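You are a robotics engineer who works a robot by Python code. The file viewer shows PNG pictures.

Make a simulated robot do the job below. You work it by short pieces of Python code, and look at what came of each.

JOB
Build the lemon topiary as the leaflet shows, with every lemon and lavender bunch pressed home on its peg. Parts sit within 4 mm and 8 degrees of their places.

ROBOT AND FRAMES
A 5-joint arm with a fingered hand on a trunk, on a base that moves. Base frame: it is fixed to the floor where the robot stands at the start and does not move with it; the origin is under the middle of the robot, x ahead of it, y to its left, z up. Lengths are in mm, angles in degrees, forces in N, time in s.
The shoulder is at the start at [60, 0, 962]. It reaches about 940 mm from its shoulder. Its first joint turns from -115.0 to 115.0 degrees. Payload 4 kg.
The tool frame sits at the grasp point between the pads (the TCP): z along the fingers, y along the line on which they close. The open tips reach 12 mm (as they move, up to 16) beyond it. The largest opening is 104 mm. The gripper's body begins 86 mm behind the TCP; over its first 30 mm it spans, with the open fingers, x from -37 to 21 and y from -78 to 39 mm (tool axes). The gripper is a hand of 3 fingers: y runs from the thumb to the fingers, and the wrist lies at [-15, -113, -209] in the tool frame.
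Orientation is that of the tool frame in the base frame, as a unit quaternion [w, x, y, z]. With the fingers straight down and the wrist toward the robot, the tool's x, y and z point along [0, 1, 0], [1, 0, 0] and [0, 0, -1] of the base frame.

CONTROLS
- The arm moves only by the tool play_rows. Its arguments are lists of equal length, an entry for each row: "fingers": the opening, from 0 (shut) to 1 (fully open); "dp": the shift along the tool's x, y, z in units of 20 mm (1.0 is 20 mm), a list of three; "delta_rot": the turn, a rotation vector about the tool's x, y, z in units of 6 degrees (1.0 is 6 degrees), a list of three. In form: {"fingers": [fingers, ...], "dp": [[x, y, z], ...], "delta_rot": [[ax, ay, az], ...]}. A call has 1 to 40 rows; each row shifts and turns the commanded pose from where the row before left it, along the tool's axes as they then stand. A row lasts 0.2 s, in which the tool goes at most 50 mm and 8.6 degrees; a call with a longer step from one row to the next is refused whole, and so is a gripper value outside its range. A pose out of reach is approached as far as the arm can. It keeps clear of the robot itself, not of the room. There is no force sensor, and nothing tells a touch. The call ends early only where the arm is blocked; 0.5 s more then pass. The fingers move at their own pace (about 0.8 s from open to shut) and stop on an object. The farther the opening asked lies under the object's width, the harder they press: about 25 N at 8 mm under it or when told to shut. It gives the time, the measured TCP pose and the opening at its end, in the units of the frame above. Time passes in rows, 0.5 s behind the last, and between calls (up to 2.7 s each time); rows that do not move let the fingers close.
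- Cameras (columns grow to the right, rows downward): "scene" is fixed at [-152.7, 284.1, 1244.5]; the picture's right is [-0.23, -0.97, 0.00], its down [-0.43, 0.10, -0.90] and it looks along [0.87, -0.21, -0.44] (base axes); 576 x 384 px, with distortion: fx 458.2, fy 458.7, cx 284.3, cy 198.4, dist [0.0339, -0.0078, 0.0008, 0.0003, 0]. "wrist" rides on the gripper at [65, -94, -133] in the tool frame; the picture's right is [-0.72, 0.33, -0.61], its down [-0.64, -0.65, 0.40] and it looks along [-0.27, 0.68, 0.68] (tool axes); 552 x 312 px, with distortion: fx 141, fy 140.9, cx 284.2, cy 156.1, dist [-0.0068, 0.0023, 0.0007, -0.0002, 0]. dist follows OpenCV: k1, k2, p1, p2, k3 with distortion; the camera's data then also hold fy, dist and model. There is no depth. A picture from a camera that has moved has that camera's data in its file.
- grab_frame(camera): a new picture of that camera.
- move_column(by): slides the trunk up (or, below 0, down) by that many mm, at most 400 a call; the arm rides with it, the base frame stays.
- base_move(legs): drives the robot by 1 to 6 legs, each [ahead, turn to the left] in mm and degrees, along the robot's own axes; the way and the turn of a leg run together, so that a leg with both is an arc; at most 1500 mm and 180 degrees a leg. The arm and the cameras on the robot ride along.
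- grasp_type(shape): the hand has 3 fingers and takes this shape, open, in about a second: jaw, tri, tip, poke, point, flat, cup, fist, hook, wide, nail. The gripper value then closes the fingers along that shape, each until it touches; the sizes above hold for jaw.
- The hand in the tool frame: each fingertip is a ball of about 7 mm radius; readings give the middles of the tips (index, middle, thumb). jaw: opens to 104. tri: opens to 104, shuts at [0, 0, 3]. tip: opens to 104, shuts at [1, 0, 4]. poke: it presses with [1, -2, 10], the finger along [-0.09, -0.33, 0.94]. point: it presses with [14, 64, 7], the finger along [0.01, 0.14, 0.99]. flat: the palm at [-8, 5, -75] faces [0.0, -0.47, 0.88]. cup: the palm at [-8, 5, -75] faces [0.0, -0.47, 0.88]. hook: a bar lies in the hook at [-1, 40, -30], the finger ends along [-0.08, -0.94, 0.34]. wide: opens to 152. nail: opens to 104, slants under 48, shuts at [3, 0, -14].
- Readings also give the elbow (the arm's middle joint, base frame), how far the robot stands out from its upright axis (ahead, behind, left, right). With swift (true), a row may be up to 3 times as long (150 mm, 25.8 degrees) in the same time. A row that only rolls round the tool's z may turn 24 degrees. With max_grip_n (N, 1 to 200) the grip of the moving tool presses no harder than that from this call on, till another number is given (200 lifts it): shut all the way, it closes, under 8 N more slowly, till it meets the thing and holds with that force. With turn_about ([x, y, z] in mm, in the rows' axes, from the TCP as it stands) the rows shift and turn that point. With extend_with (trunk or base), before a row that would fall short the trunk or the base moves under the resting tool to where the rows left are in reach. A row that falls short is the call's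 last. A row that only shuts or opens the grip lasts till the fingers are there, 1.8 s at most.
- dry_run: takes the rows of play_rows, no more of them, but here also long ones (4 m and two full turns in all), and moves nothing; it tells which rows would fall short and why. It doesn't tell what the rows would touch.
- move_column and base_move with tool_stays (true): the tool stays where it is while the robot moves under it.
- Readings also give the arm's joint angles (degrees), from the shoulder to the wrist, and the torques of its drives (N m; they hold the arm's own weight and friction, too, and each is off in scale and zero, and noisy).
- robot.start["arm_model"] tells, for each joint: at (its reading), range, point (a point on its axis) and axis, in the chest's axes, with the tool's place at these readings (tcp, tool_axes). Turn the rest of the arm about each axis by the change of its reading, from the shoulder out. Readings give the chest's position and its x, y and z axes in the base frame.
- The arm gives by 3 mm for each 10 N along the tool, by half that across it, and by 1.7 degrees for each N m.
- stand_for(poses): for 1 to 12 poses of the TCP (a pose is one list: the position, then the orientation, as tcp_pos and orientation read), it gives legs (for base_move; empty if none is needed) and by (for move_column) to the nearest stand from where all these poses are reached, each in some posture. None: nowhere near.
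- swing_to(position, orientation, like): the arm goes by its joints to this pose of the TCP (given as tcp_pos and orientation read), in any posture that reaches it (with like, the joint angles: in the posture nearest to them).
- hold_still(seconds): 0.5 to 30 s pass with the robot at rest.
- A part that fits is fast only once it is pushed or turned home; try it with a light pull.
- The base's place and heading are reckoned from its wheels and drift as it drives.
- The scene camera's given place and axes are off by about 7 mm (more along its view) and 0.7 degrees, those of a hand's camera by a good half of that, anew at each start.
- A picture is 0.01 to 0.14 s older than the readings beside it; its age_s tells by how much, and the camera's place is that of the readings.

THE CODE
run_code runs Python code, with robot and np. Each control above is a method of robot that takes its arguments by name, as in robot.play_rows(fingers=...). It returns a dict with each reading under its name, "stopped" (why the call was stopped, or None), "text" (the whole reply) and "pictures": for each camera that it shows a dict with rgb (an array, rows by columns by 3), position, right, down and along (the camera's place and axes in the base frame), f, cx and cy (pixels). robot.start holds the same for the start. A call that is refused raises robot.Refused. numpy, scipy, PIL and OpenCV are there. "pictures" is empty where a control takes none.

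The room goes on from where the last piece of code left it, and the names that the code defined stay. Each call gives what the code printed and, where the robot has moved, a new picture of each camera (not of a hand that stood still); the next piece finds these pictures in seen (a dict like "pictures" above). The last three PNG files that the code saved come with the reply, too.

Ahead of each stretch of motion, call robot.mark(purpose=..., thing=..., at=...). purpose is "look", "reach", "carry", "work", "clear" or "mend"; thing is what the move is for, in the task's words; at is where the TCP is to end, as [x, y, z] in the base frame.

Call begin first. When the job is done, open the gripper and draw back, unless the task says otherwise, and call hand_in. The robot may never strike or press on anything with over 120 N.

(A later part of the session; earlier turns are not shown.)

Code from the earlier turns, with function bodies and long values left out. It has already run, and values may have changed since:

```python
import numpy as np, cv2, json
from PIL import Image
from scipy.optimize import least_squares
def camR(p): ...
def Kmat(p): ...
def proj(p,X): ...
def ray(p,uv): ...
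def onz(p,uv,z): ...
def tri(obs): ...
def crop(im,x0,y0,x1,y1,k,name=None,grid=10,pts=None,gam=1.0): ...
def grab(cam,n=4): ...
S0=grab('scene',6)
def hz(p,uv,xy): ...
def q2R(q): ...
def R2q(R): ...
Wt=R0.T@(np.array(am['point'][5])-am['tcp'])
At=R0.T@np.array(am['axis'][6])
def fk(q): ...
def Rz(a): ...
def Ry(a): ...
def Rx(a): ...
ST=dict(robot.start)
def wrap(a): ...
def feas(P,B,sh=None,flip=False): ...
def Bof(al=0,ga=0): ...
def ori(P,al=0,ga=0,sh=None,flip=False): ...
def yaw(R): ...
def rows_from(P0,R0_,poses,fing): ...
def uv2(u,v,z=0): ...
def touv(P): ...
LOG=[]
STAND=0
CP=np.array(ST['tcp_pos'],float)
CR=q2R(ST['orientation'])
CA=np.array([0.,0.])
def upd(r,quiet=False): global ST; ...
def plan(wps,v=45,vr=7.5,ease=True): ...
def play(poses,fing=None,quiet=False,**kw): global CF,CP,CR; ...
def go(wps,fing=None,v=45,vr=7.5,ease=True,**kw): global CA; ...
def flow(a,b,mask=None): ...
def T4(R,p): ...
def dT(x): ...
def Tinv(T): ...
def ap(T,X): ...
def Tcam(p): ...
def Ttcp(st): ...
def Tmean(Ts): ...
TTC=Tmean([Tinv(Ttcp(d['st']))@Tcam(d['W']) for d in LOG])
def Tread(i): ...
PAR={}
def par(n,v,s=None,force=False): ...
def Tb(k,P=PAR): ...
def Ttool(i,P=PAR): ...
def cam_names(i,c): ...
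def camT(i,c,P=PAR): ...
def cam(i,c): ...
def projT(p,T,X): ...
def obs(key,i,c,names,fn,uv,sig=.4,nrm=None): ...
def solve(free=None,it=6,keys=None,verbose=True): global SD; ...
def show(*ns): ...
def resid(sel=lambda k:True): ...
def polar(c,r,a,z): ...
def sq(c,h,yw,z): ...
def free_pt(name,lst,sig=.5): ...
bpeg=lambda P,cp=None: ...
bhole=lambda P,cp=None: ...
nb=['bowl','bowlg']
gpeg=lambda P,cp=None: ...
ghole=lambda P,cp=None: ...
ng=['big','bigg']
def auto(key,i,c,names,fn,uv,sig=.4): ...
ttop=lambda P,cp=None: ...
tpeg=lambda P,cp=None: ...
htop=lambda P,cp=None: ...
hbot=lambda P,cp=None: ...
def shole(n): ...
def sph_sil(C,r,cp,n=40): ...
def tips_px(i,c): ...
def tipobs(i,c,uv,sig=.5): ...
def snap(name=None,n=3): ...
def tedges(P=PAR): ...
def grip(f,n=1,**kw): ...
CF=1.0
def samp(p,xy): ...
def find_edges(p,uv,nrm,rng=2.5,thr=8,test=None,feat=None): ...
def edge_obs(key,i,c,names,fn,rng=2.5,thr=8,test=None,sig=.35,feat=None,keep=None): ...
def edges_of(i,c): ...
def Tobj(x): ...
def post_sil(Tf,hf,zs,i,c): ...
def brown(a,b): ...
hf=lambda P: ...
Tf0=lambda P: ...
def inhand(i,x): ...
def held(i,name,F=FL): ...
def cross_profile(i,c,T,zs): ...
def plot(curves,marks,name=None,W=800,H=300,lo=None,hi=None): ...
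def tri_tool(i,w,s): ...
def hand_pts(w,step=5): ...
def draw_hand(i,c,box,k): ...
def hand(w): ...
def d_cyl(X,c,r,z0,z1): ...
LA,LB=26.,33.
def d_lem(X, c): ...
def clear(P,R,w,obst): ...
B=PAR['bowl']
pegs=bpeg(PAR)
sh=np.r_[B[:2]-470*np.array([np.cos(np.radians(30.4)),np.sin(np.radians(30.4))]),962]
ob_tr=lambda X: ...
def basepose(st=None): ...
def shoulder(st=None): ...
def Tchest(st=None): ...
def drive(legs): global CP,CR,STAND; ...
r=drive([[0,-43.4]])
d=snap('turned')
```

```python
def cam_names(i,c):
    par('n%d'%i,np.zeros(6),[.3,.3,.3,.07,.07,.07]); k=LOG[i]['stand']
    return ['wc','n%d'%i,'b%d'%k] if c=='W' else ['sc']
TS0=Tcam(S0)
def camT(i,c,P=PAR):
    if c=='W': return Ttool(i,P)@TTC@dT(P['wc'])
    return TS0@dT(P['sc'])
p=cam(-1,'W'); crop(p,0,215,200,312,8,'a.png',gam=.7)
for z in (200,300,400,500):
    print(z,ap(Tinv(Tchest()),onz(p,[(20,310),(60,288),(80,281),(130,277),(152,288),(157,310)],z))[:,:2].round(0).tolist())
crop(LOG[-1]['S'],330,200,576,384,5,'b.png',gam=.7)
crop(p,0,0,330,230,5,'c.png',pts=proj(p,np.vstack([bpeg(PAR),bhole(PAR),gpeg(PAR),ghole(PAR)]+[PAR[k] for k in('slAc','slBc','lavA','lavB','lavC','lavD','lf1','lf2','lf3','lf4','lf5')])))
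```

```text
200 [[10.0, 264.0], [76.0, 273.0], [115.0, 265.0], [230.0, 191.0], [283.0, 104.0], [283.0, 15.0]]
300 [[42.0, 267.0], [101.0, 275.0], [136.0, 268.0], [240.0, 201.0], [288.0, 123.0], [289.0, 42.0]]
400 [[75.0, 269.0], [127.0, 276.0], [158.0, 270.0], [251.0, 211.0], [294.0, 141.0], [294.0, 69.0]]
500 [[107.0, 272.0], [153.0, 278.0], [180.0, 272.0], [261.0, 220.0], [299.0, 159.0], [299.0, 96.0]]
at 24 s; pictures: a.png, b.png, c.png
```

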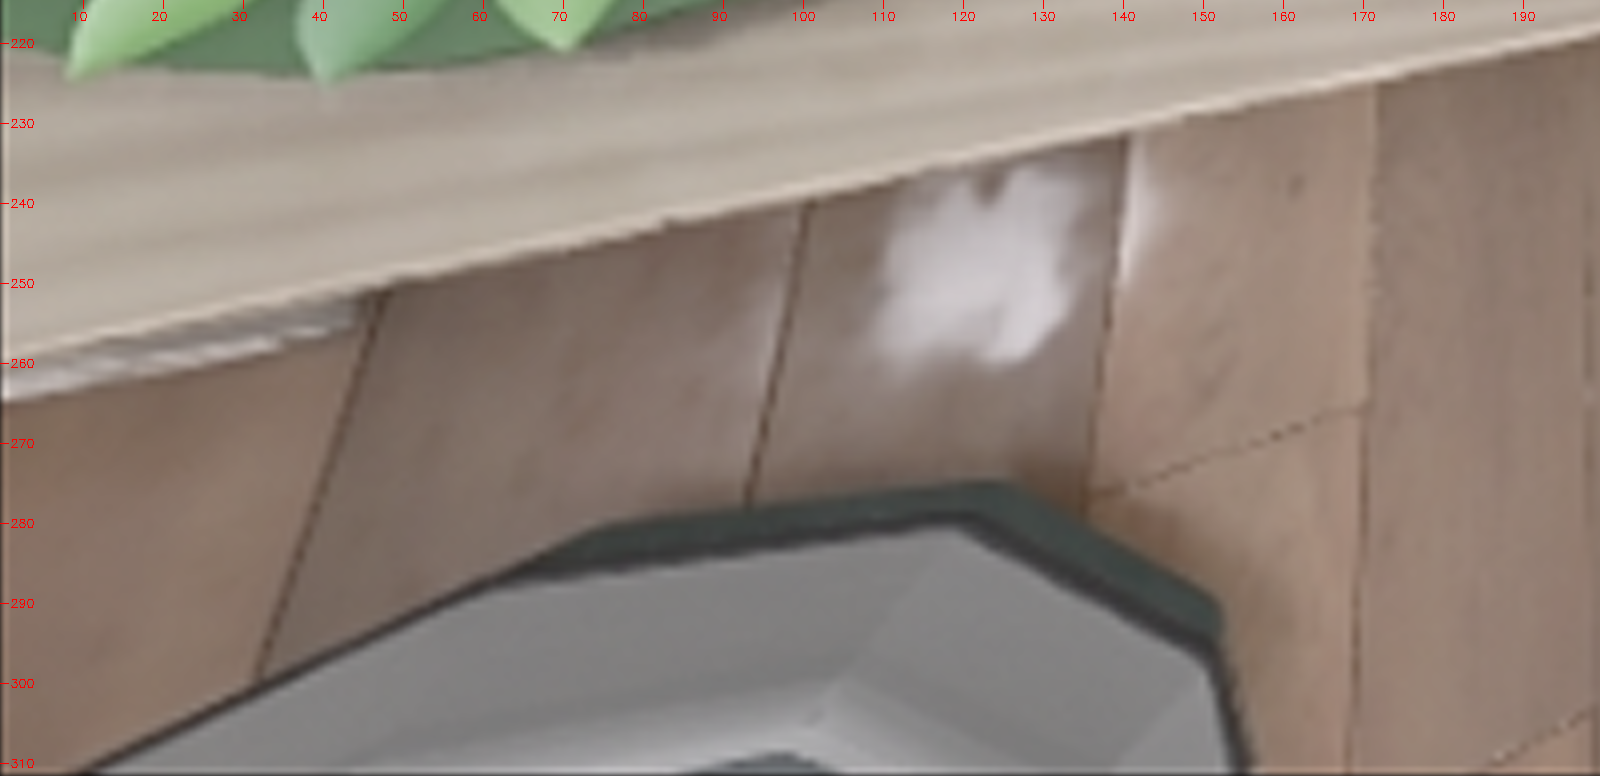

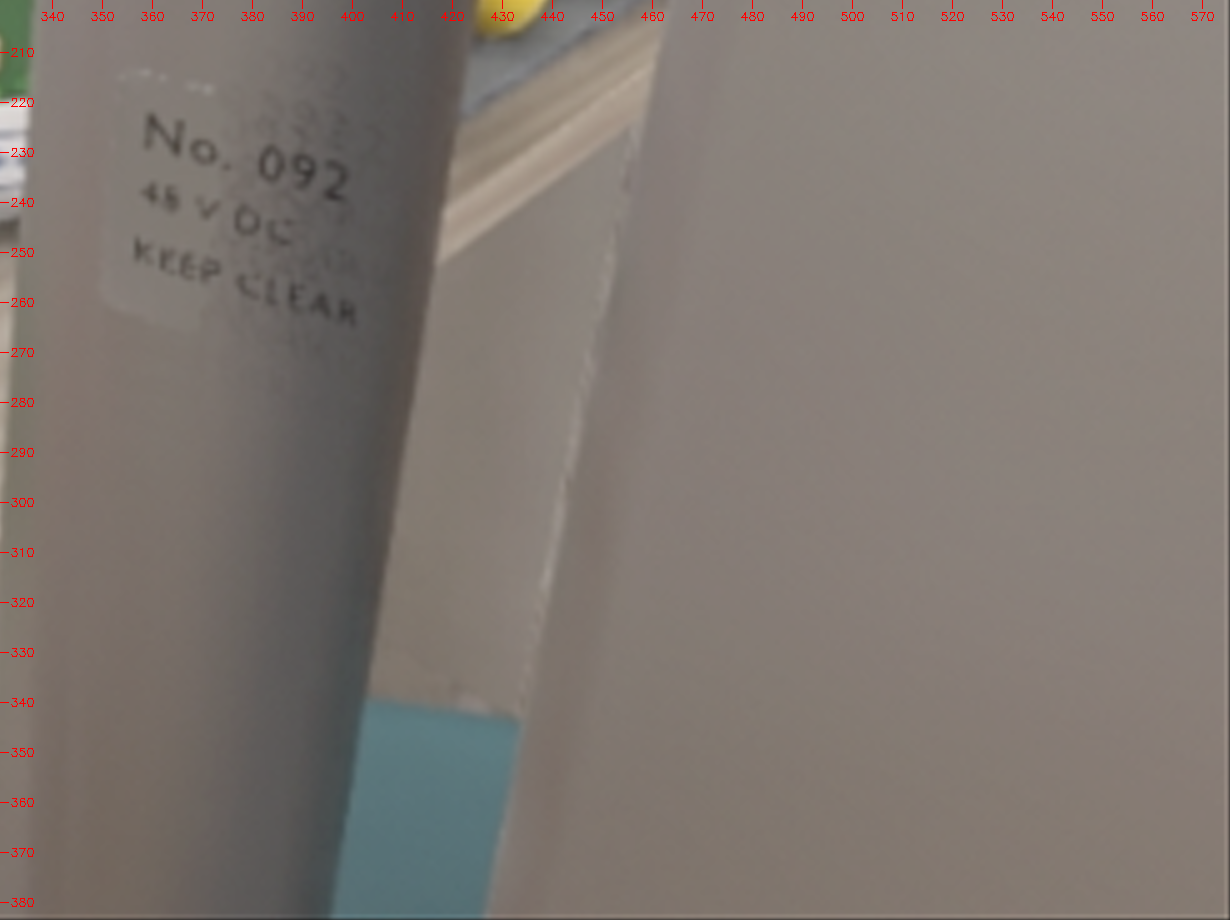

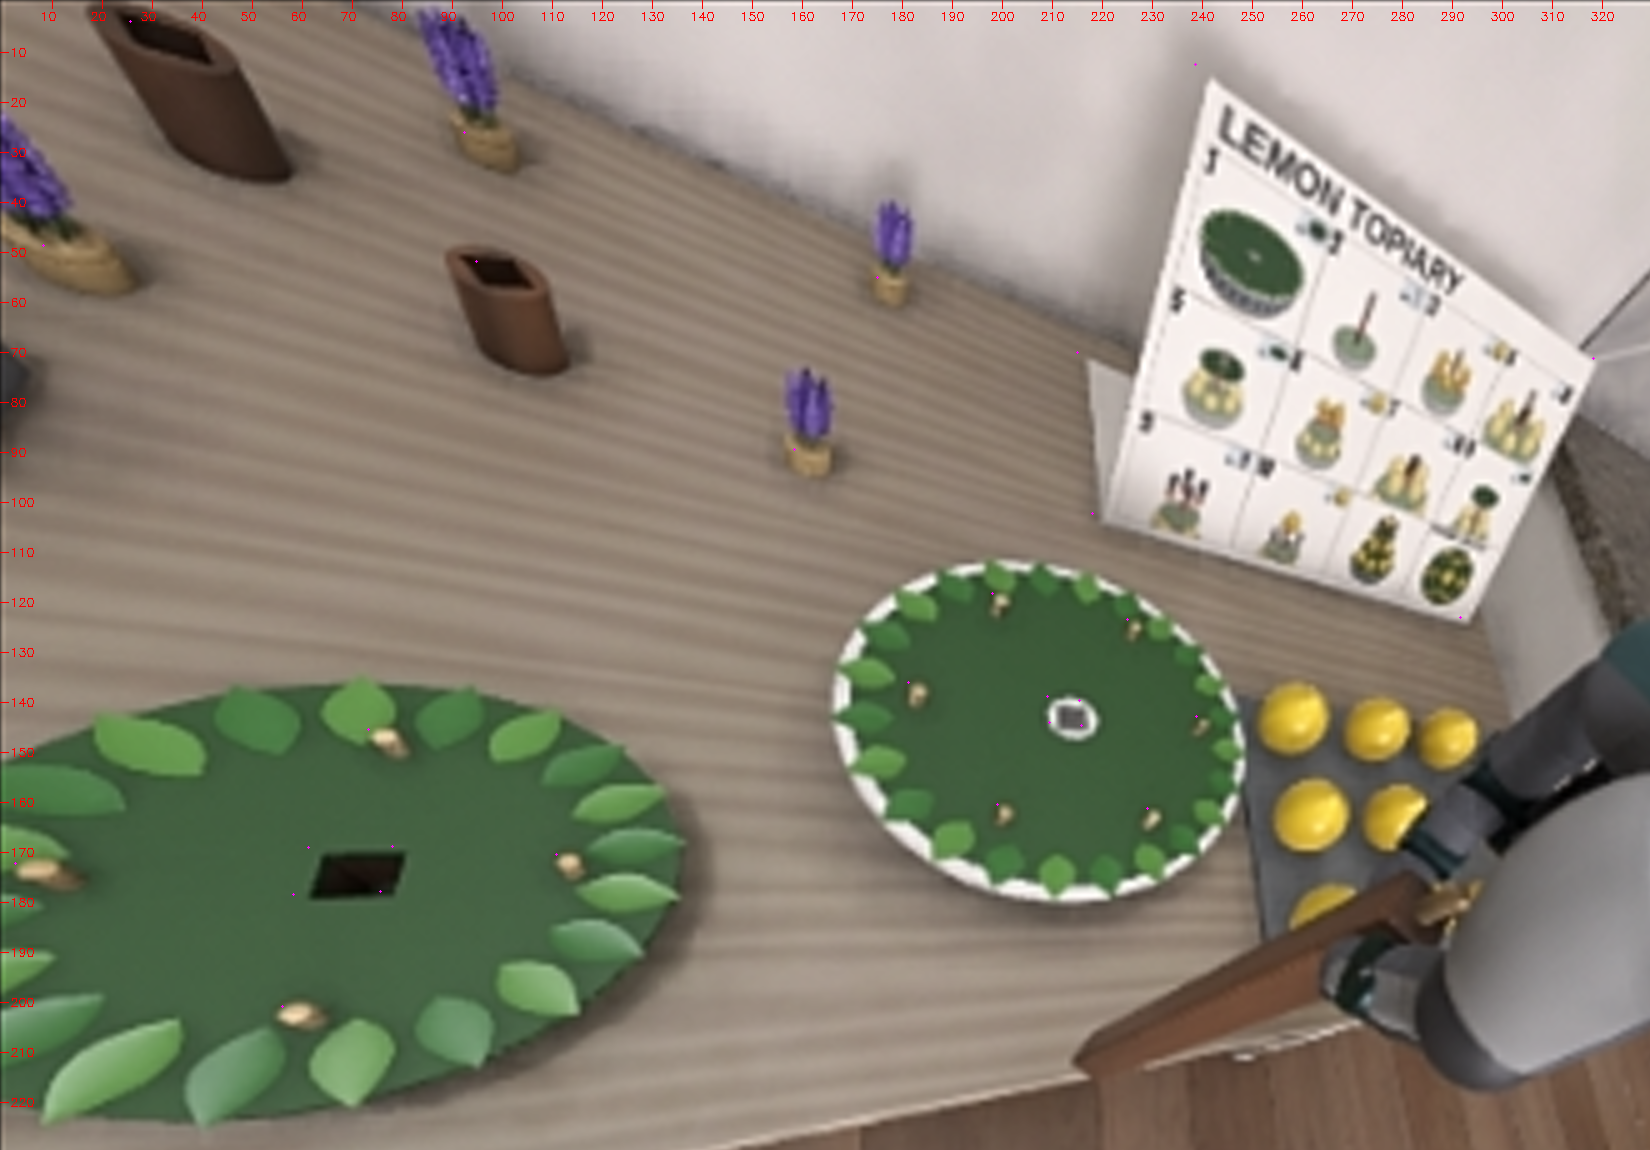

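```python
def pt(name,i,c,uv,sig=.4): obs(name,i,c,[name],lambda P,cp,name=name:P[name][None],uv,sig)
bcen=lambda P,cp=None:P['bowl'][[0,1,3]][None]
i=10
auto('bpeg',i,'W',nb,bpeg,[(199.9,119.6),(226.7,125.1),(240.2,144.1),(230.1,163),(200.5,162),(183.1,137.9)]); obs('bc',i,'W',nb,bcen,(214.1,143.3),.3)
auto('gpeg',i,'W',ng,gpeg,[(76.6,146.7),(113.2,172.1),(58.7,202.5),(6.5,173.7)]); auto('ghole',i,'W',ng,ghole,[(64,170.2),(81,169.8),(78.5,179),(61.5,179.6)])
pt('slAc',i,'W',(98.8,53.6),.3); pt('lavA',i,'W',(161.5,90.6),.5); pt('lavB',i,'W',(177.4,56.8),.5); pt('lavD',i,'W',(96.7,27.7),.5)
pt('lf1',i,'W',(241.7,15)); pt('lf2',i,'W',(319.3,72.5)); pt('lf3',i,'W',(219.7,103.7)); pt('lf4',i,'W',(217,71.2)); pt('lf5',i,'W',(293.1,124.3))
pt('lavD',i,'S',(110.6,207),.5)
solve(); show('b1','wc','sc','bowl','bowlg','big','bigg','zt'); resid(lambda k:k[1]==10)
print('leg',touv(onz(cam(10,'W'),[(42,254)],0)[0]))
def w2o(X): return ap(Tinv(Tb(STAND)),X)
def o2w(X): return ap(Tb(STAND),X)
def basew(): b=basepose(); return np.r_[o2w([b[0],b[1],0])[:2],b[2]+PAR['b%d'%STAND][2]]
print(basew())
B=PAR['bowl']; az=np.radians(B[2]-2.9+1.65); shw=B[:2]-520*np.array([np.cos(az),np.sin(az)]); H=-58
bc=shw-60*np.array([np.cos(np.radians(H)),np.sin(np.radians(H))]); dv=bc-basew()[:2]; print(touv(bc),np.linalg.norm(dv),np.degrees(np.arctan2(dv[1],dv[0])))
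```

```text
solved 184 params, rms 0.81 n 710
b1 [2.29, 6.41, 0.54] +- [0.72, 0.67, 0.11]
wc [4.25, -1.35, 1.49, -0.24, 0.02, -0.11] +- [1.09, 1.08, 1.32, 0.11, 0.12, 0.07]
sc [4.77, 3.02, 3.85, -0.0, 0.28, -0.67] +- [1.52, 2.23, 1.14, 0.12, 0.11, 0.08]
bowl [697.78, 1.28, 31.92, 810.65] +- [1.52, 0.83, 0.16, 1.76]
bowlg [77.52, 12.21, 8.77] +- [0.28, 0.59, 0.35]
big [500.75, 162.85, 32.17, 779.51] +- [1.13, 0.67, 0.18, 1.77]
bigg [51.88, 13.14, 8.8] +- [0.19, 0.46, 0.08]
zt [741.25] +- [1.96]
('bpeg', 10, 'W') 12 rms 0.15 max 0.27
('bc', 10, 'W') 2 rms 0.03 max 0.04
('gpeg', 10, 'W') 8 rms 0.20 max 0.34
('ghole', 10, 'W') 8 rms 0.24 max 0.39
('slAc', 10, 'W') 2 rms 0.10 max 0.13
('lavA', 10, 'W') 2 rms 0.31 max 0.36
('lavB', 10, 'W') 2 rms 0.09 max 0.11
('lavD', 10, 'W') 2 rms 0.12 max 0.12
('lf1', 10, 'W') 2 rms 0.12 max 0.16
('lf2', 10, 'W') 2 rms 0.11 max 0.16
('lf3', 10, 'W') 2 rms 0.07 max 0.10
('lf4', 10, 'W') 2 rms 0.15 max 0.20
('lf5', 10, 'W') 2 rms 0.09 max 0.13
('lavD', 10, 'S') 2 rms 0.22 max 0.25
leg [418.6 108.6]
[  3.2   0.6 -43.7]
[  70.  -297.2] 303.48068648286556 -44.75385166367164
at 24 s; pictures: none, as the robot has not moved
```

```python
def arc_to(az1,r1,z1,al=0,ga=0,n=4):
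    sh=shoulder(); d=CP-sh; a0=np.degrees(np.arctan2(d[1],d[0])); r0=np.hypot(*d[:2]); W=[]
    for t in np.linspace(0,1,n+1)[1:]:
        a=np.radians(a0+wrap(az1-a0)*t); r_=r0+(r1-r0)*t
        W.append(((sh[0]+r_*np.cos(a),sh[1]+r_*np.sin(a),CP[2]+(z1-CP[2])*t),CA[0]+(al-CA[0])*t,CA[1]+(ga-CA[1])*t))
    return W
poses,_=plan(arc_to(basepose()[2]+88.4,505,1078),v=40); print(len(poses),robot.dry_run(**rows_from(CP,CR,poses,CF))['text'])
r=go(arc_to(basepose()[2]+88.4,505,1078),v=40)
d=snap('swung left')
r=drive([[303.5,-2.1],[0,-12.2]]); print(r['fingertips'])
d=snap('at bowl')
p=cam(-1,'W'); crop(p,140,120,340,290,7,'a.png',pts=proj(p,np.vstack([bpeg(PAR),bhole(PAR)])))
p=cam(-2,'W'); crop(p,100,100,400,312,5,'b.png')
```

```text
13 every row is in reach
fingertips at the last pose, as now bent (base frame): [[416.0, 321.0, 1076.0], [412.0, 302.0, 1137.0], [397.0, 304.0, 1077.0]]
t 27.4 stop None tcp [ 409.4  313.  1077.2] err [ 3.3  2.3 -0.8] rot err [-0.05, -0.1, -0.1] w 15.5 q [-86.5, 0.3, 0.0, 98.0, 0.0, 44.6, -0.1] chest [0.9, 0.8, 961.5]
t 30.3 stop None tcp [ 685.3   -9.6 1078.3] err [ 6.3  0.9 -0.5] rot err [0.04, -0.16, -0.2] w 15.5 q [-86.5, 0.3, 0.0, 97.9, 0.0, 44.7, 0.0] chest [210.8, -213.1, 962.3]
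base [ 210.8 -213.1  -58.2] [209.3, -213.6, -58.2] None
[[1.9, 12.4, 3.2], [-9.3, -3.2, -58.0], [2.6, -13.1, 2.2]]
at 30 s; pictures: scene, wrist, a.png, b.png
```

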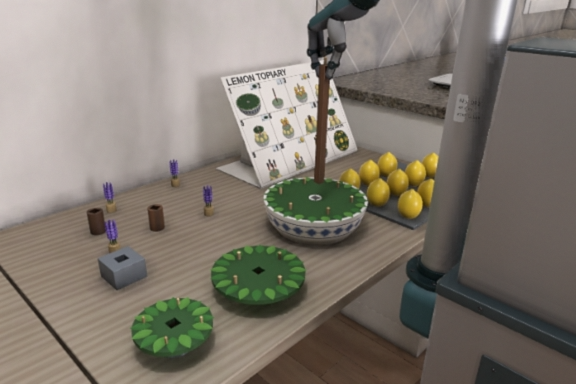

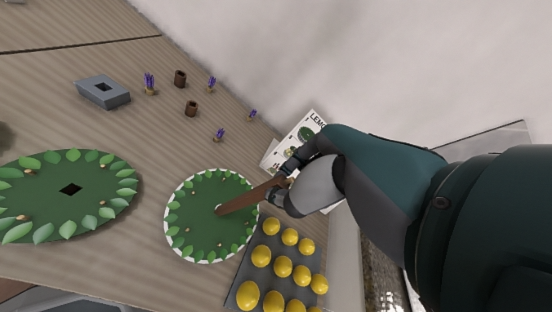

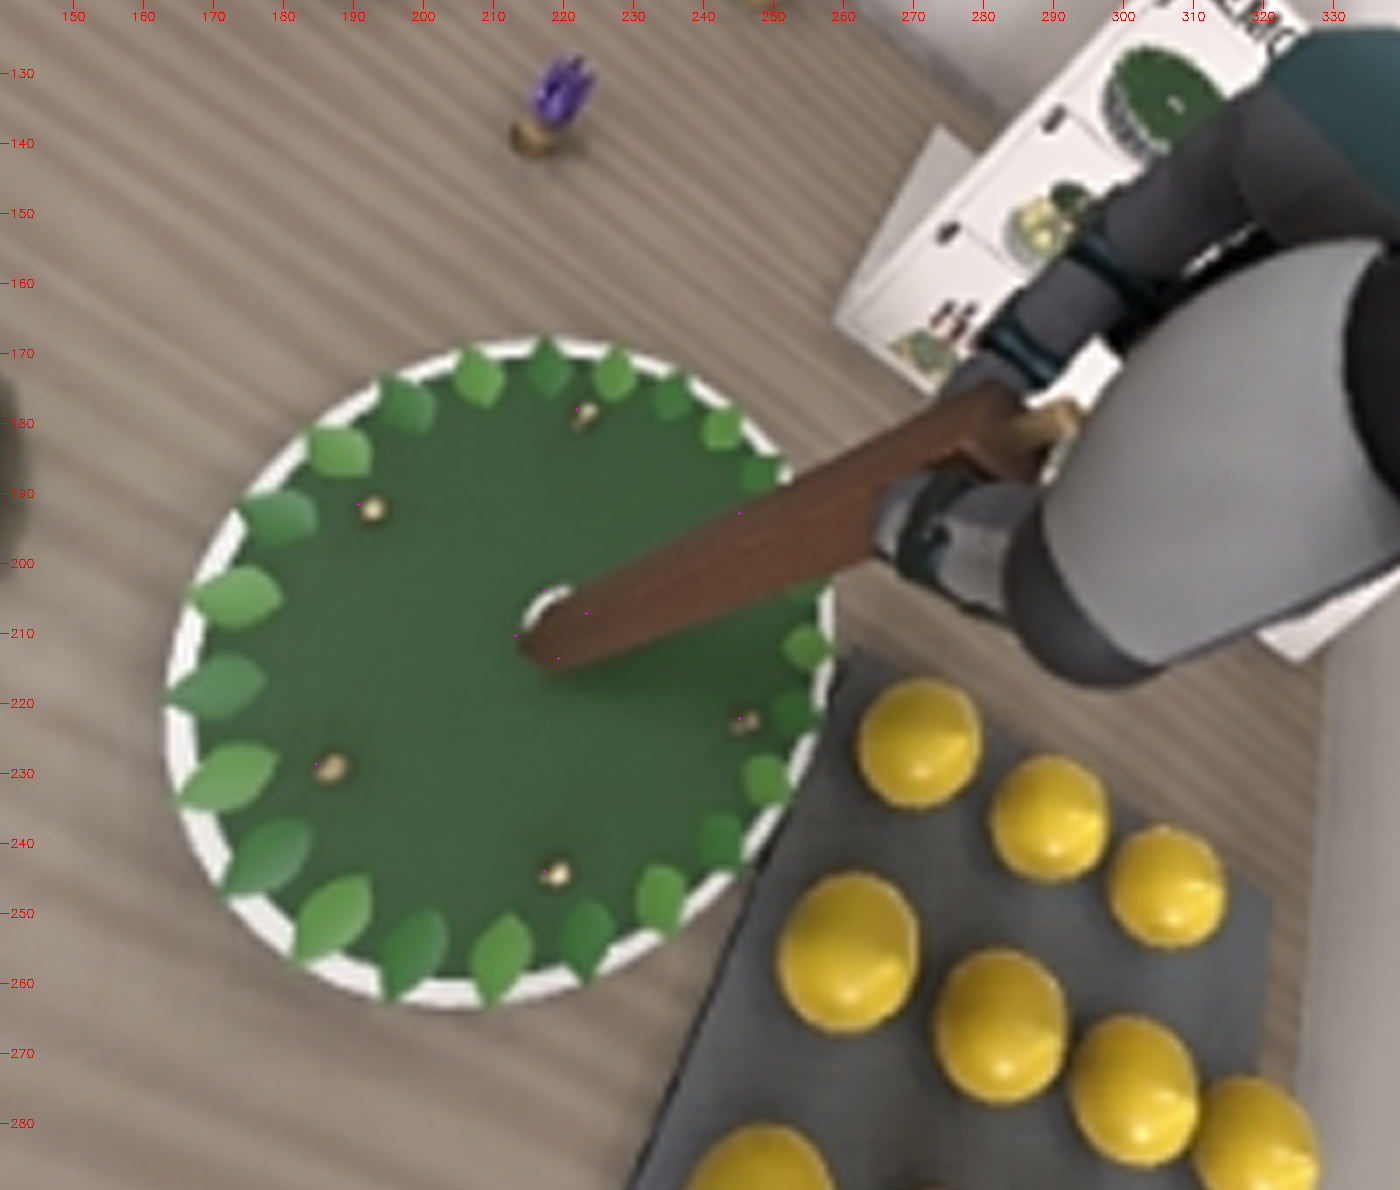

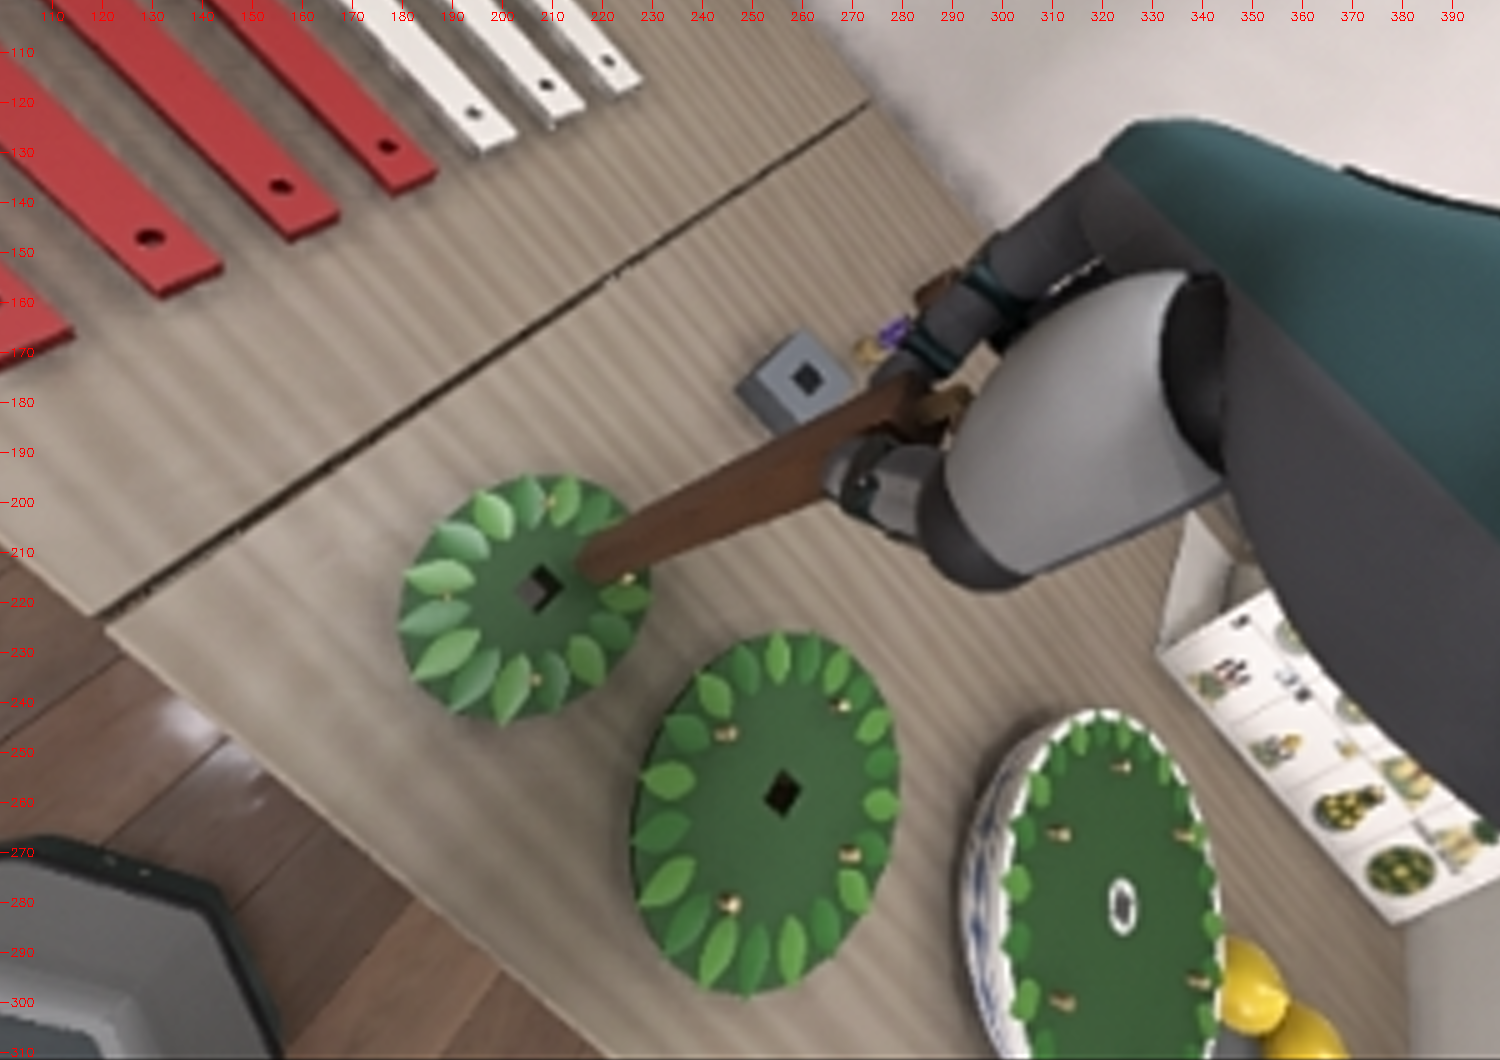

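```python
from scipy.ndimage import gaussian_filter
def lin(x): return (np.asarray(x,float)/255)**2.2
def patch_fit(p,polys,margin=2.0,blur=.6,x0=(0,0),mask=None,maxs=2.5):
    """polys: convex outlines in px, drawn in order, each with its own colour; returns shift, rms"""
    A=np.vstack(polys)+x0; lo=np.floor(A.min(0)-margin-1).astype(int); hi=np.ceil(A.max(0)+margin+2).astype(int); H,W=p['rgb'].shape[:2]
    if lo.min()<0 or hi[0]>W or hi[1]>H: return None
    I=p['rgb'][lo[1]:hi[1],lo[0]:hi[0]].astype(float); k=4
    gx,gy=np.meshgrid(lo[0]-.5+(np.arange((hi[0]-lo[0])*k)+.5)/k,lo[1]-.5+(np.arange((hi[1]-lo[1])*k)+.5)/k)
    planes=[]
    for q in polys:
        h=cv2.convexHull(q.astype(np.float32))[:,0].astype(float); e=np.roll(h,-1,0)-h; n=np.c_[e[:,1],-e[:,0]]; n/=np.linalg.norm(n,axis=1)[:,None]+1e-9
        n*=np.where((n*(h-h.mean(0))).sum(1)<0,-1,1)[:,None]; planes.append((n,gx[...,None]*n[:,0]+gy[...,None]*n[:,1]-(n*h).sum(1)))
    def sd(j,s): n,D=planes[j]; return (D-n@s).max(-1)
    dn=lambda a:a.reshape(a.shape[0]//k,k,a.shape[1]//k,k).mean((1,3))
    M=dn(np.min([sd(j,np.array(x0,float)) for j in range(len(polys))],0))<margin
    if mask is not None: M&=mask(I)
    if M.sum()<8: return None
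    X,Y=dn(gx)-A[:,0].mean(),dn(gy)-A[:,1].mean(); y=I[M]
    def res(s):
        cov=[];left=np.ones_like(gx)
        for j in range(len(polys))[::-1]:
            a=np.clip(.5-sd(j,s)*k,0,1)*left; left=left-a; cov.append(a)
        Bm=np.stack([dn(gaussian_filter(c,blur*k,mode='nearest'))[M] for c in cov+[left]],1)
        Bm=np.c_[Bm,Bm[:,-1]*X[M],Bm[:,-1]*Y[M]]
        c=np.linalg.solve(Bm.T@Bm+1e-4*np.eye(Bm.shape[1]),Bm.T@y); res.c=c; return (Bm@c-y).ravel()
    r=least_squares(res,np.array(x0,float)+1e-3,diff_step=None,x_scale=1,max_nfev=25,bounds=(np.array(x0)-maxs,np.array(x0)+maxs),jac='3-point' if False else '2-point')
    res(r.x); return r.x,np.sqrt((r.fun**2).mean()),res.c[:len(polys)+1]
circ=lambda c,r,z,n=20: polar(c,r,np.arange(n)*360/n,z)
def peg_px(i,c,top,r=3.3,h=12.5,**kw):
    p=cam(i,c); t=proj(p,circ(top,r,top[2])); b=proj(p,circ(top,r,top[2]-h)); o=patch_fit(LOG[i][c],[np.vstack([t,b]),t],**kw)
    if o is None: return None
    s,e,col=o; ok=col[0][0]>col[0][1] and col[0][0]>90 and np.abs(s).max()<2.3 and e<16
    return proj(p,top)[0]+s,e,ok,s
def pegs_obs(key,i,c,names,fn,which=None,sig=.2,pr=True,**kw):
    i=i%len(LOG); X=fn(PAR); ix=[];uv=[];ss=[]
    for j in (range(len(X)) if which is None else which):
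        o=peg_px(i,c,X[j],**kw)
        if o and o[2]: ix.append(j); uv.append(o[0]); ss.append((j,o[3].round(2).tolist(),round(o[1],1)))
    if pr: print(key,i,c,ss)
    if ix: obs(key,i,c,names,lambda P,cp:fn(P)[ix],uv,sig)
    return ix
def circle_fn(cf,n=120):
    a=np.arange(n)*360/n
    def fn(P,cp):
        x,y,z,r=cf(P); X=polar([x,y],r,a,z); return X,polar([0,0],1,a+90,0),np.tile([x,y,z],(n,1))
    return fn
par('rim',[111,0]); par('ring',[14.5])
rimfn=circle_fn(lambda P:(P['bowl'][0],P['bowl'][1],P['bowl'][3]+P['rim'][1],P['rim'][0]),180)
ringfn=circle_fn(lambda P:(P['bowl'][0],P['bowl'][1],P['bowl'][3],P['ring'][0]),24)
white=lambda a,b:a.min()>165 and a.max()-a.min()<35 and b.mean()<a.mean()-25
wgreen=lambda a,b:a.min()>150 and b[1]>b[0]+8
i=12
auto('bpeg',i,'W',nb,bpeg,[(223.5,178.4),(192.9,192.3),(186.9,229.2),(219.3,244.5),(246.8,222.4)]); pt('lf3',i,'W',(258.5,165.3)); pt('lf4',i,'W',(274,137.5)); pt('lf5',i,'W',(325,214.4)); pt('lavA',i,'W',(215.6,139.2),.5)
auto('bpeg',11,'W',nb,bpeg,[(324.6,253),(312.3,266.3),(313,300),(340.3,296),(337.2,266.7)],.6); obs('bc',11,'W',nb,bcen,(324.2,280.9),.3)
auto('gpeg',11,'W',ng,gpeg,[(268,240.7),(245.3,246.2),(246,280.4),(270,270.5)]); pt('lf3',11,'W',(330.4,230.3)); pt('lf4',11,'W',(337.2,200.7)); pt('lf5',11,'W',(378.6,284.5))
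solve(['b2','n12','n11'])
for i,c,w in((0,'S',None),(0,'W',[0,5]),(1,'W',None),(2,'W',[1,2,3,4,5]),(10,'W',None),(11,'W',None),(12,'W',[1,2,3,4,5])): pegs_obs('bpeg',i,c,nb,bpeg,w)
for i,c in((0,'S'),(1,'W'),(2,'W'),(10,'W'),(11,'W'),(12,'W')): pegs_obs('gpeg',i,c,ng,gpeg,sig=.25)
def bowl_edges(i,c,ring=True):
    p=cam(i,c); cp=p['position']
    def keep(uv,X):   # only where the bowl's wall is hidden below the rim
        n=X[:,:2]-PAR['bowl'][:2]; n/=np.linalg.norm(n,axis=1)[:,None]; d=cp-X; return (n*d[:,:2]).sum(1)<0.05*d[:,2]
    a=edge_obs('rim',i,c,['bowl','rim'],rimfn,test=white,keep=keep,sig=.4)
    b=edge_obs('ring',i,c,['bowl','ring'],ringfn,test=wgreen,rng=1.5,sig=.3) if ring else 0
    return a,b
for it in range(2):
    print([bowl_edges(i,c) for i,c in((0,'S'),(0,'W'),(1,'W'),(2,'W'),(10,'W'),(11,'W'),(12,'W'))]); solve(it=4)
show('b1','b2','wc','sc','bowl','bowlg','rim','ring','big','bigg','zt','n12'); resid(lambda k:k[0] in('rim','ring','bpeg','gpeg'))
```

```text
solved 15 params, rms 0.77 n 44
bpeg 0 S [(0, [0.16, 0.01], np.float64(14.8)), (1, [0.26, -0.08], np.float64(8.8)), (2, [0.33, -0.19], np.float64(5.6)), (3, [0.63, -0.24], np.float64(6.1)), (4, [0.45, -0.12], np.float64(8.3))]
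bpeg 0 W [(5, [0.2, -0.1], np.float64(9.9))]
bpeg 1 W [(0, [0.03, -0.29], np.float64(7.1)), (1, [0.08, -0.21], np.float64(9.6)), (2, [0.14, -0.03], np.float64(9.3)), (3, [0.31, -0.1], np.float64(6.8)), (4, [0.23, -0.22], np.float64(10.0)), (5, [0.18, -0.2], np.float64(7.6))]
bpeg 2 W [(1, [0.01, 0.27], np.float64(14.5)), (2, [-0.0, 0.28], np.float64(13.5)), (3, [0.22, 0.51], np.float64(11.0)), (4, [0.2, 0.35], np.float64(10.5)), (5, [-0.01, 0.12], np.float64(11.3))]
bpeg 10 W [(0, [-0.04, -0.14], np.float64(8.2)), (1, [-0.09, -0.23], np.float64(11.8)), (2, [0.02, -0.04], np.float64(7.2)), (3, [0.06, 0.03], np.float64(7.3)), (4, [0.06, 0.09], np.float64(8.3)), (5, [0.05, -0.07], np.float64(6.8))]
bpeg 11 W [(1, [0.03, -0.1], np.float64(8.6)), (2, [0.22, 0.12], np.float64(8.7)), (3, [0.1, 0.28], np.float64(8.4))]
bpeg 12 W [(1, [0.05, -0.45], np.float64(8.7)), (2, [-0.04, 0.07], np.float64(8.5)), (3, [-0.09, 0.23], np.float64(6.1)), (4, [0.16, 0.18], np.float64(11.4)), (5, [0.18, -0.02], np.float64(5.8))]
gpeg 0 S [(0, [0.3, -0.09], np.float64(8.7)), (1, [0.21, -0.35], np.float64(7.6)), (2, [0.26, -0.05], np.float64(9.0)), (3, [0.14, -0.1], np.float64(7.8))]
gpeg 1 W [(3, [0.05, 0.19], np.float64(10.8))]
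gpeg 2 W [(0, [0.09, 0.03], np.float64(10.3)), (1, [0.28, -0.01], np.float64(11.1)), (3, [-0.25, 0.24], np.float64(10.3))]
gpeg 10 W [(0, [-0.04, 0.05], np.float64(14.6)), (2, [0.02, 0.09], np.float64(10.0)), (3, [-0.1, 0.05], np.float64(10.9))]
gpeg 11 W [(1, [0.53, -0.25], np.float64(10.0)), (2, [0.09, -0.36], np.float64(12.9))]
gpeg 12 W [(0, [-0.55, -0.04], np.float64(14.0)), (2, [-0.96, 0.14], np.float64(12.3)), (3, [-0.5, 0.14], np.float64(6.2))]
[(22, 18), (19, 0), (63, 20), (16, 20), (48, 19), (7, 17), (98, 0)]
solved 202 params, rms 0.72 n 1111
[(21, 19), (20, 0), (63, 21), (16, 20), (43, 20), (7, 18), (98, 2)]
solved 202 params, rms 0.71 n 1112
b1 [2.25, 5.8, 0.52] +- [0.56, 0.51, 0.08]
b2 [-0.73, 10.26, 0.57] +- [0.65, 0.85, 0.1]
wc [4.01, -1.41, 1.14, -0.38, -0.02, -0.14] +- [1.06, 1.04, 1.25, 0.08, 0.09, 0.06]
sc [2.95, 2.4, 4.51, -0.05, 0.41, -0.73] +- [1.26, 1.91, 1.05, 0.09, 0.09, 0.06]
bowl [696.77, 1.08, 32.1, 810.97] +- [1.34, 0.79, 0.11, 1.66]
bowlg [77.61, 12.54, 8.76] +- [0.19, 0.21, 0.35]
rim [111.32, 0.36] +- [0.26, 0.3]
ring [14.02] +- [0.09]
big [499.75, 162.59, 31.98, 780.43] +- [0.98, 0.62, 0.13, 1.72]
bigg [51.72, 13.2, 8.79] +- [0.14, 0.41, 0.08]
zt [741.81] +- [1.9]
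n12 [0.0, -0.0, 0.28, 0.02, -0.01, -0.0] +- [0.3, 0.3, 0.24, 0.06, 0.06, 0.07]
('bpeg', 0, 'S') 10 rms 0.20 max 0.31
('bpeg', 0, 'W') 2 rms 0.08 max 0.10
('bpeg', 1, 'W') 12 rms 0.06 max 0.12
('bpeg', 2, 'W') 10 rms 0.21 max 0.34
('gpeg', 0, 'S') 8 rms 0.08 max 0.17
('gpeg', 1, 'W') 2 rms 0.15 max 0.17
('gpeg', 2, 'W') 6 rms 0.11 max 0.17
('bpeg', 10, 'W') 12 rms 0.11 max 0.23
('gpeg', 10, 'W') 6 rms 0.10 max 0.17
('bpeg', 12, 'W') 10 rms 0.13 max 0.27
('bpeg', 11, 'W') 6 rms 0.19 max 0.30
('gpeg', 11, 'W') 4 rms 0.17 max 0.27
('gpeg', 12, 'W') 6 rms 0.07 max 0.11
('rim', 0, 'S') 21 rms 0.14 max 0.34
('ring', 0, 'S') 19 rms 0.21 max 0.33
('rim', 0, 'W') 20 rms 0.13 max 0.27
('rim', 1, 'W') 63 rms 0.13 max 0.43
('ring', 1, 'W') 21 rms 0.19 max 0.35
('rim', 2, 'W') 16 rms 0.12 max 0.30
('ring', 2, 'W') 20 rms 0.16 max 0.33
('rim', 10, 'W') 43 rms 0.09 max 0.21
('ring', 10, 'W') 20 rms 0.12 max 0.21
('rim', 11, 'W') 7 rms 0.29 max 0.37
('ring', 11, 'W') 18 rms 0.15 max 0.26
('rim', 12, 'W') 98 rms 0.11 max 0.33
('ring', 12, 'W') 2 rms 0.16 max 0.17
at 30 s; pictures: none, as the robot has not moved
```

```python
def brown2(a,b): return a[0]>1.2*a[1] and a[0]<160 and not (b[0]>1.3*b[1] and b[0]<140)
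def post_end(Tf,hf,Lf,i,c):
    cp=cam(i,c)['position']; cl=ap(Tinv(Tf(PAR)),cp); sides=[k for k in range(4) if cl[:2]@[np.cos(k*np.pi/2),np.sin(k*np.pi/2)]>25]
    t=np.linspace(-.6,.6,5)
    def fn(P,cp):
        T=Tf(P); h=hf(P); X=[];D=[]
        for k in sides:
            n=np.array([np.cos(k*np.pi/2),np.sin(k*np.pi/2),0]); e=np.array([-n[1],n[0],0]); X.append(h*(n+t[:,None]*e)+[0,0,-Lf(P)]); D.append(np.tile(e,(5,1)))
        X=np.vstack(X); return ap(T,X),np.vstack(D)@T[:3,:3].T,ap(T,X+[0,0,10])
    return fn
def fit_trunk(i,prev,zs=(-228,-35),show_=True):
    i=i%len(LOG); n='tkh%d'%i; par(n,PAR[prev],[1,1.5,1,3,3,3],force=True); Th=held(i,n); nm=[n,'trunkg','tkL','n%d'%i]
    for it in range(4):
        for c in 'WS':
            edge_obs('tsil',i,c,nm,post_sil(Th,hf,np.arange(*zs,6.),i,c),test=brown2,rng=4 if it==0 else 2)
            if it>0 and zs[0]<-220: edge_obs('tend',i,c,nm,post_end(Th,hf,lambda P:P['tkL'][0],i,c),test=brown2,rng=2)
        solve([n,'n%d'%i],verbose=False)
    T=Th(PAR); bot=ap(T,[0,0,-PAR['tkL'][0]]); B=PAR['bowl']
    show(n); resid(lambda k:k[1]==i)
    print('yaw',round(np.degrees(np.arctan2(T[1,0],T[0,0])),1),'bowl',B[2].round(1),'lean',np.degrees(T[:2,2]).round(2).tolist(),'foot - socket',(bot-B[[0,1,3]]).round(2).tolist())
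    return T,bot
T,bot=fit_trunk(12,'tkh')
solve(); show('tkL','tkh12'); T=held(12,'tkh12')(PAR); print(ap(T,[0,0,-PAR['tkL'][0]])-PAR['bowl'][[0,1,3]])
p=cam(12,'W'); crop(p,200,165,300,230,14,'a.png',pts=np.vstack([edges_of(12,'W')]),gam=.7)
p=cam(12,'S'); crop(p,290,40,350,210,8,'b.png',pts=edges_of(12,'S'),gam=.7)
s,pr,pos,dep=cross_profile(12,'W',T,np.arange(-110,-50,3)); print(pos,dep); s2,pr2,pos2,dep2=cross_profile(12,'S',T,np.arange(-150,-50,3)); print(pos2,dep2)
Image.fromarray(np.hstack([plot([(s,pr[:,k]) for k in range(3)],pos,lo=30,hi=150),plot([(s2,pr2[:,k]) for k in range(3)],pos2,lo=30,hi=150)])).save('c.png')
```

```text
tkh12 [-1.22, -0.57, 10.41, 1.02, 1.17, 4.8] +- [0.64, 0.51, 0.4, 0.15, 0.18, 2.0]
('bpeg', 12, 'W') 10 rms 0.12 max 0.29
('lf3', 12, 'W') 2 rms 0.17 max 0.23
('lf4', 12, 'W') 2 rms 0.20 max 0.27
('lf5', 12, 'W') 2 rms 0.14 max 0.20
('lavA', 12, 'W') 2 rms 0.42 max 0.56
('gpeg', 12, 'W') 6 rms 0.07 max 0.10
('rim', 12, 'W') 98 rms 0.11 max 0.35
('ring', 12, 'W') 2 rms 0.19 max 0.20
('tsil', 12, 'W') 63 rms 0.12 max 0.34
('tsil', 12, 'S') 65 rms 0.33 max 1.30
('tend', 12, 'W') 8 rms 0.28 max 0.46
('tend', 12, 'S') 8 rms 0.07 max 0.13
yaw 33.6 bowl 32.1 lean [1.45, -0.36] foot - socket [-18.82, -0.27, 44.39]
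solved 208 params, rms 0.72 n 1256
tkL [234.83] +- [1.5]
tkh12 [-0.94, -0.56, 10.92, 0.8, 0.87, 3.93] +- [0.77, 0.83, 0.91, 0.18, 0.23, 2.03]
[-19.2  -0.5  44.6]
[-11.1  -1.3  11.4   1.1] [ -1.2  11.3   1.2 -11.3]
[-11.3   1.3  11.2  -1.3] [  1.3  11.2  -1.3 -11.2]
at 30 s; pictures: a.png, b.png, c.png
```

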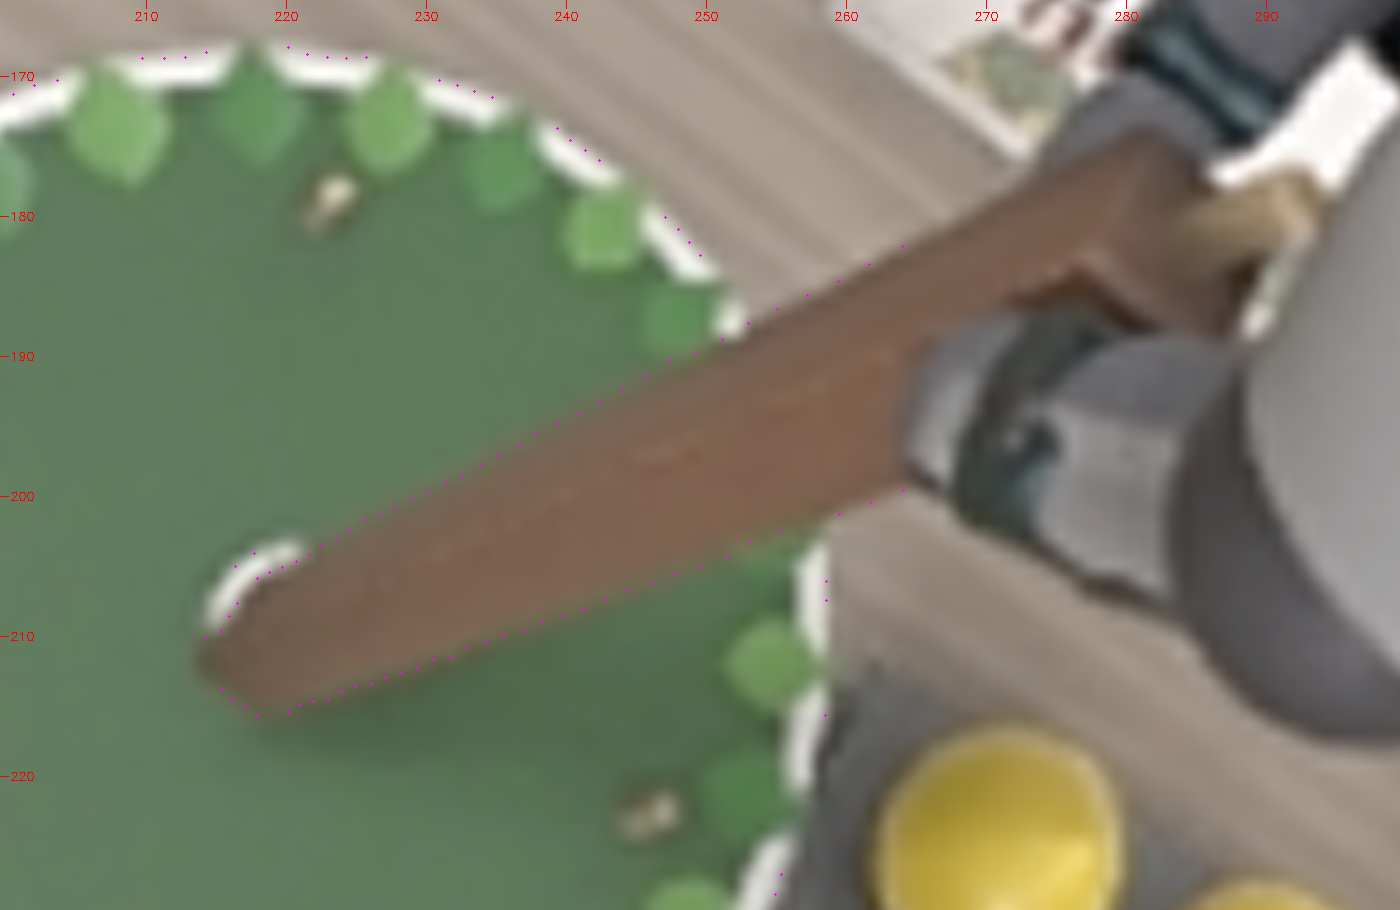

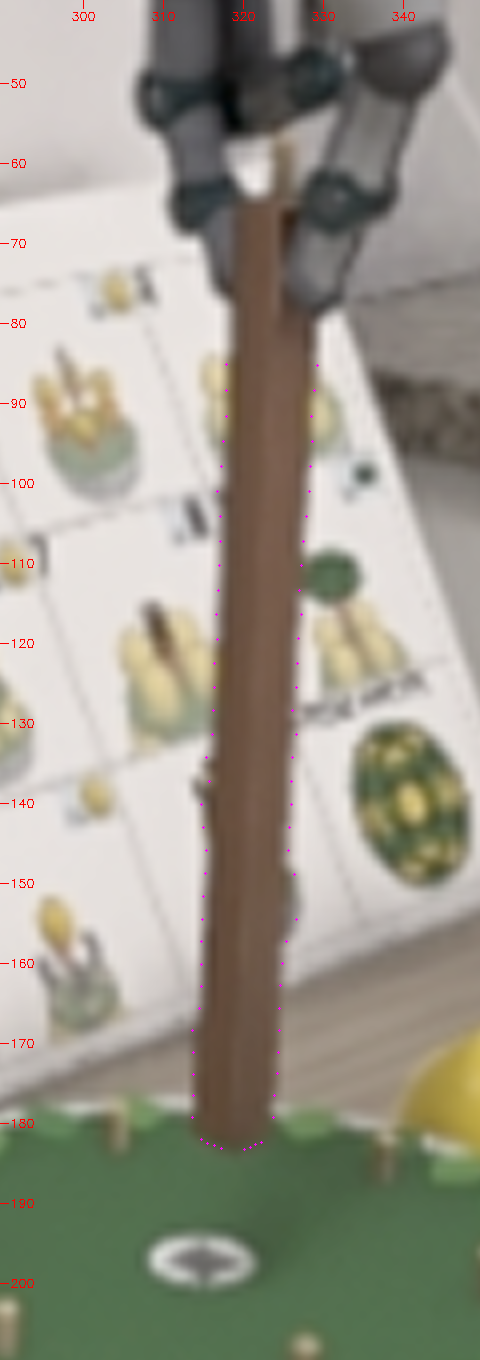

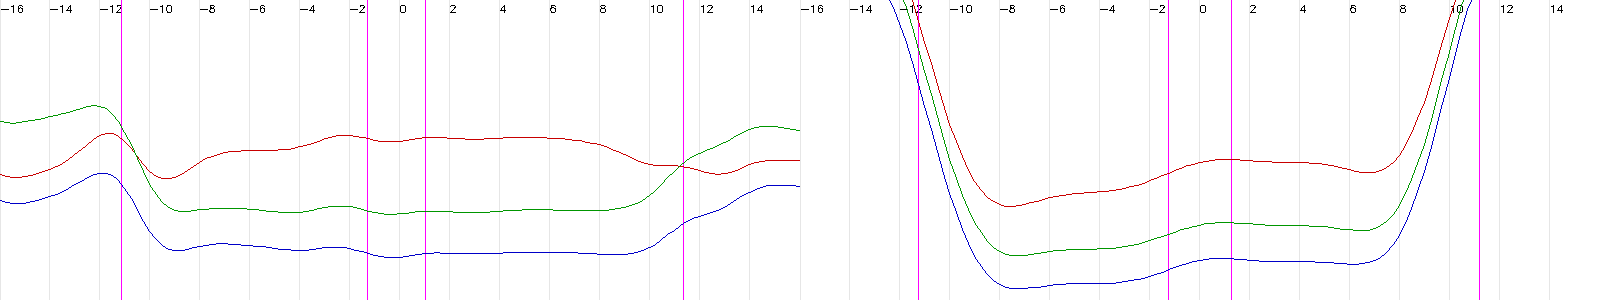

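```python
def stretch(im,lo,hi): return np.clip((im.astype(float)-lo)/(hi-lo)*255,0,255).astype(np.uint8)
o=[]
for i in (9,10,11,12):
    im=stretch(LOG[i]['W']['rgb'],15,150); p=cam(i,'W'); Ti=held(i,'tkh12')(PAR)
    pts=proj(p,ap(Ti,np.vstack([sq([0,0],8,0,z) for z in (0,-30,-60,-120,-234.8)])))
    o.append(np.vstack([crop(im,255,168,300,203,10,pts=pts),crop(im,205,195,250,225,10,pts=pts)]))
Image.fromarray(np.hstack(o)).save('a.png')
out=[]
for i in (9,10,11,12):
    Ti=held(i,'tkh12' if i>9 else 'tkh')(PAR); s,pr,pos,dep=cross_profile(i,'W',Ti,np.arange(-70,-25,3)); out.append(plot([(s,pr[:,k]) for k in range(3)],pos,lo=30,hi=150))
Image.fromarray(np.vstack([np.hstack(out[:2]),np.hstack(out[2:])])).save('b.png')
```

```text
at 30 s; pictures: a.png, b.png
```

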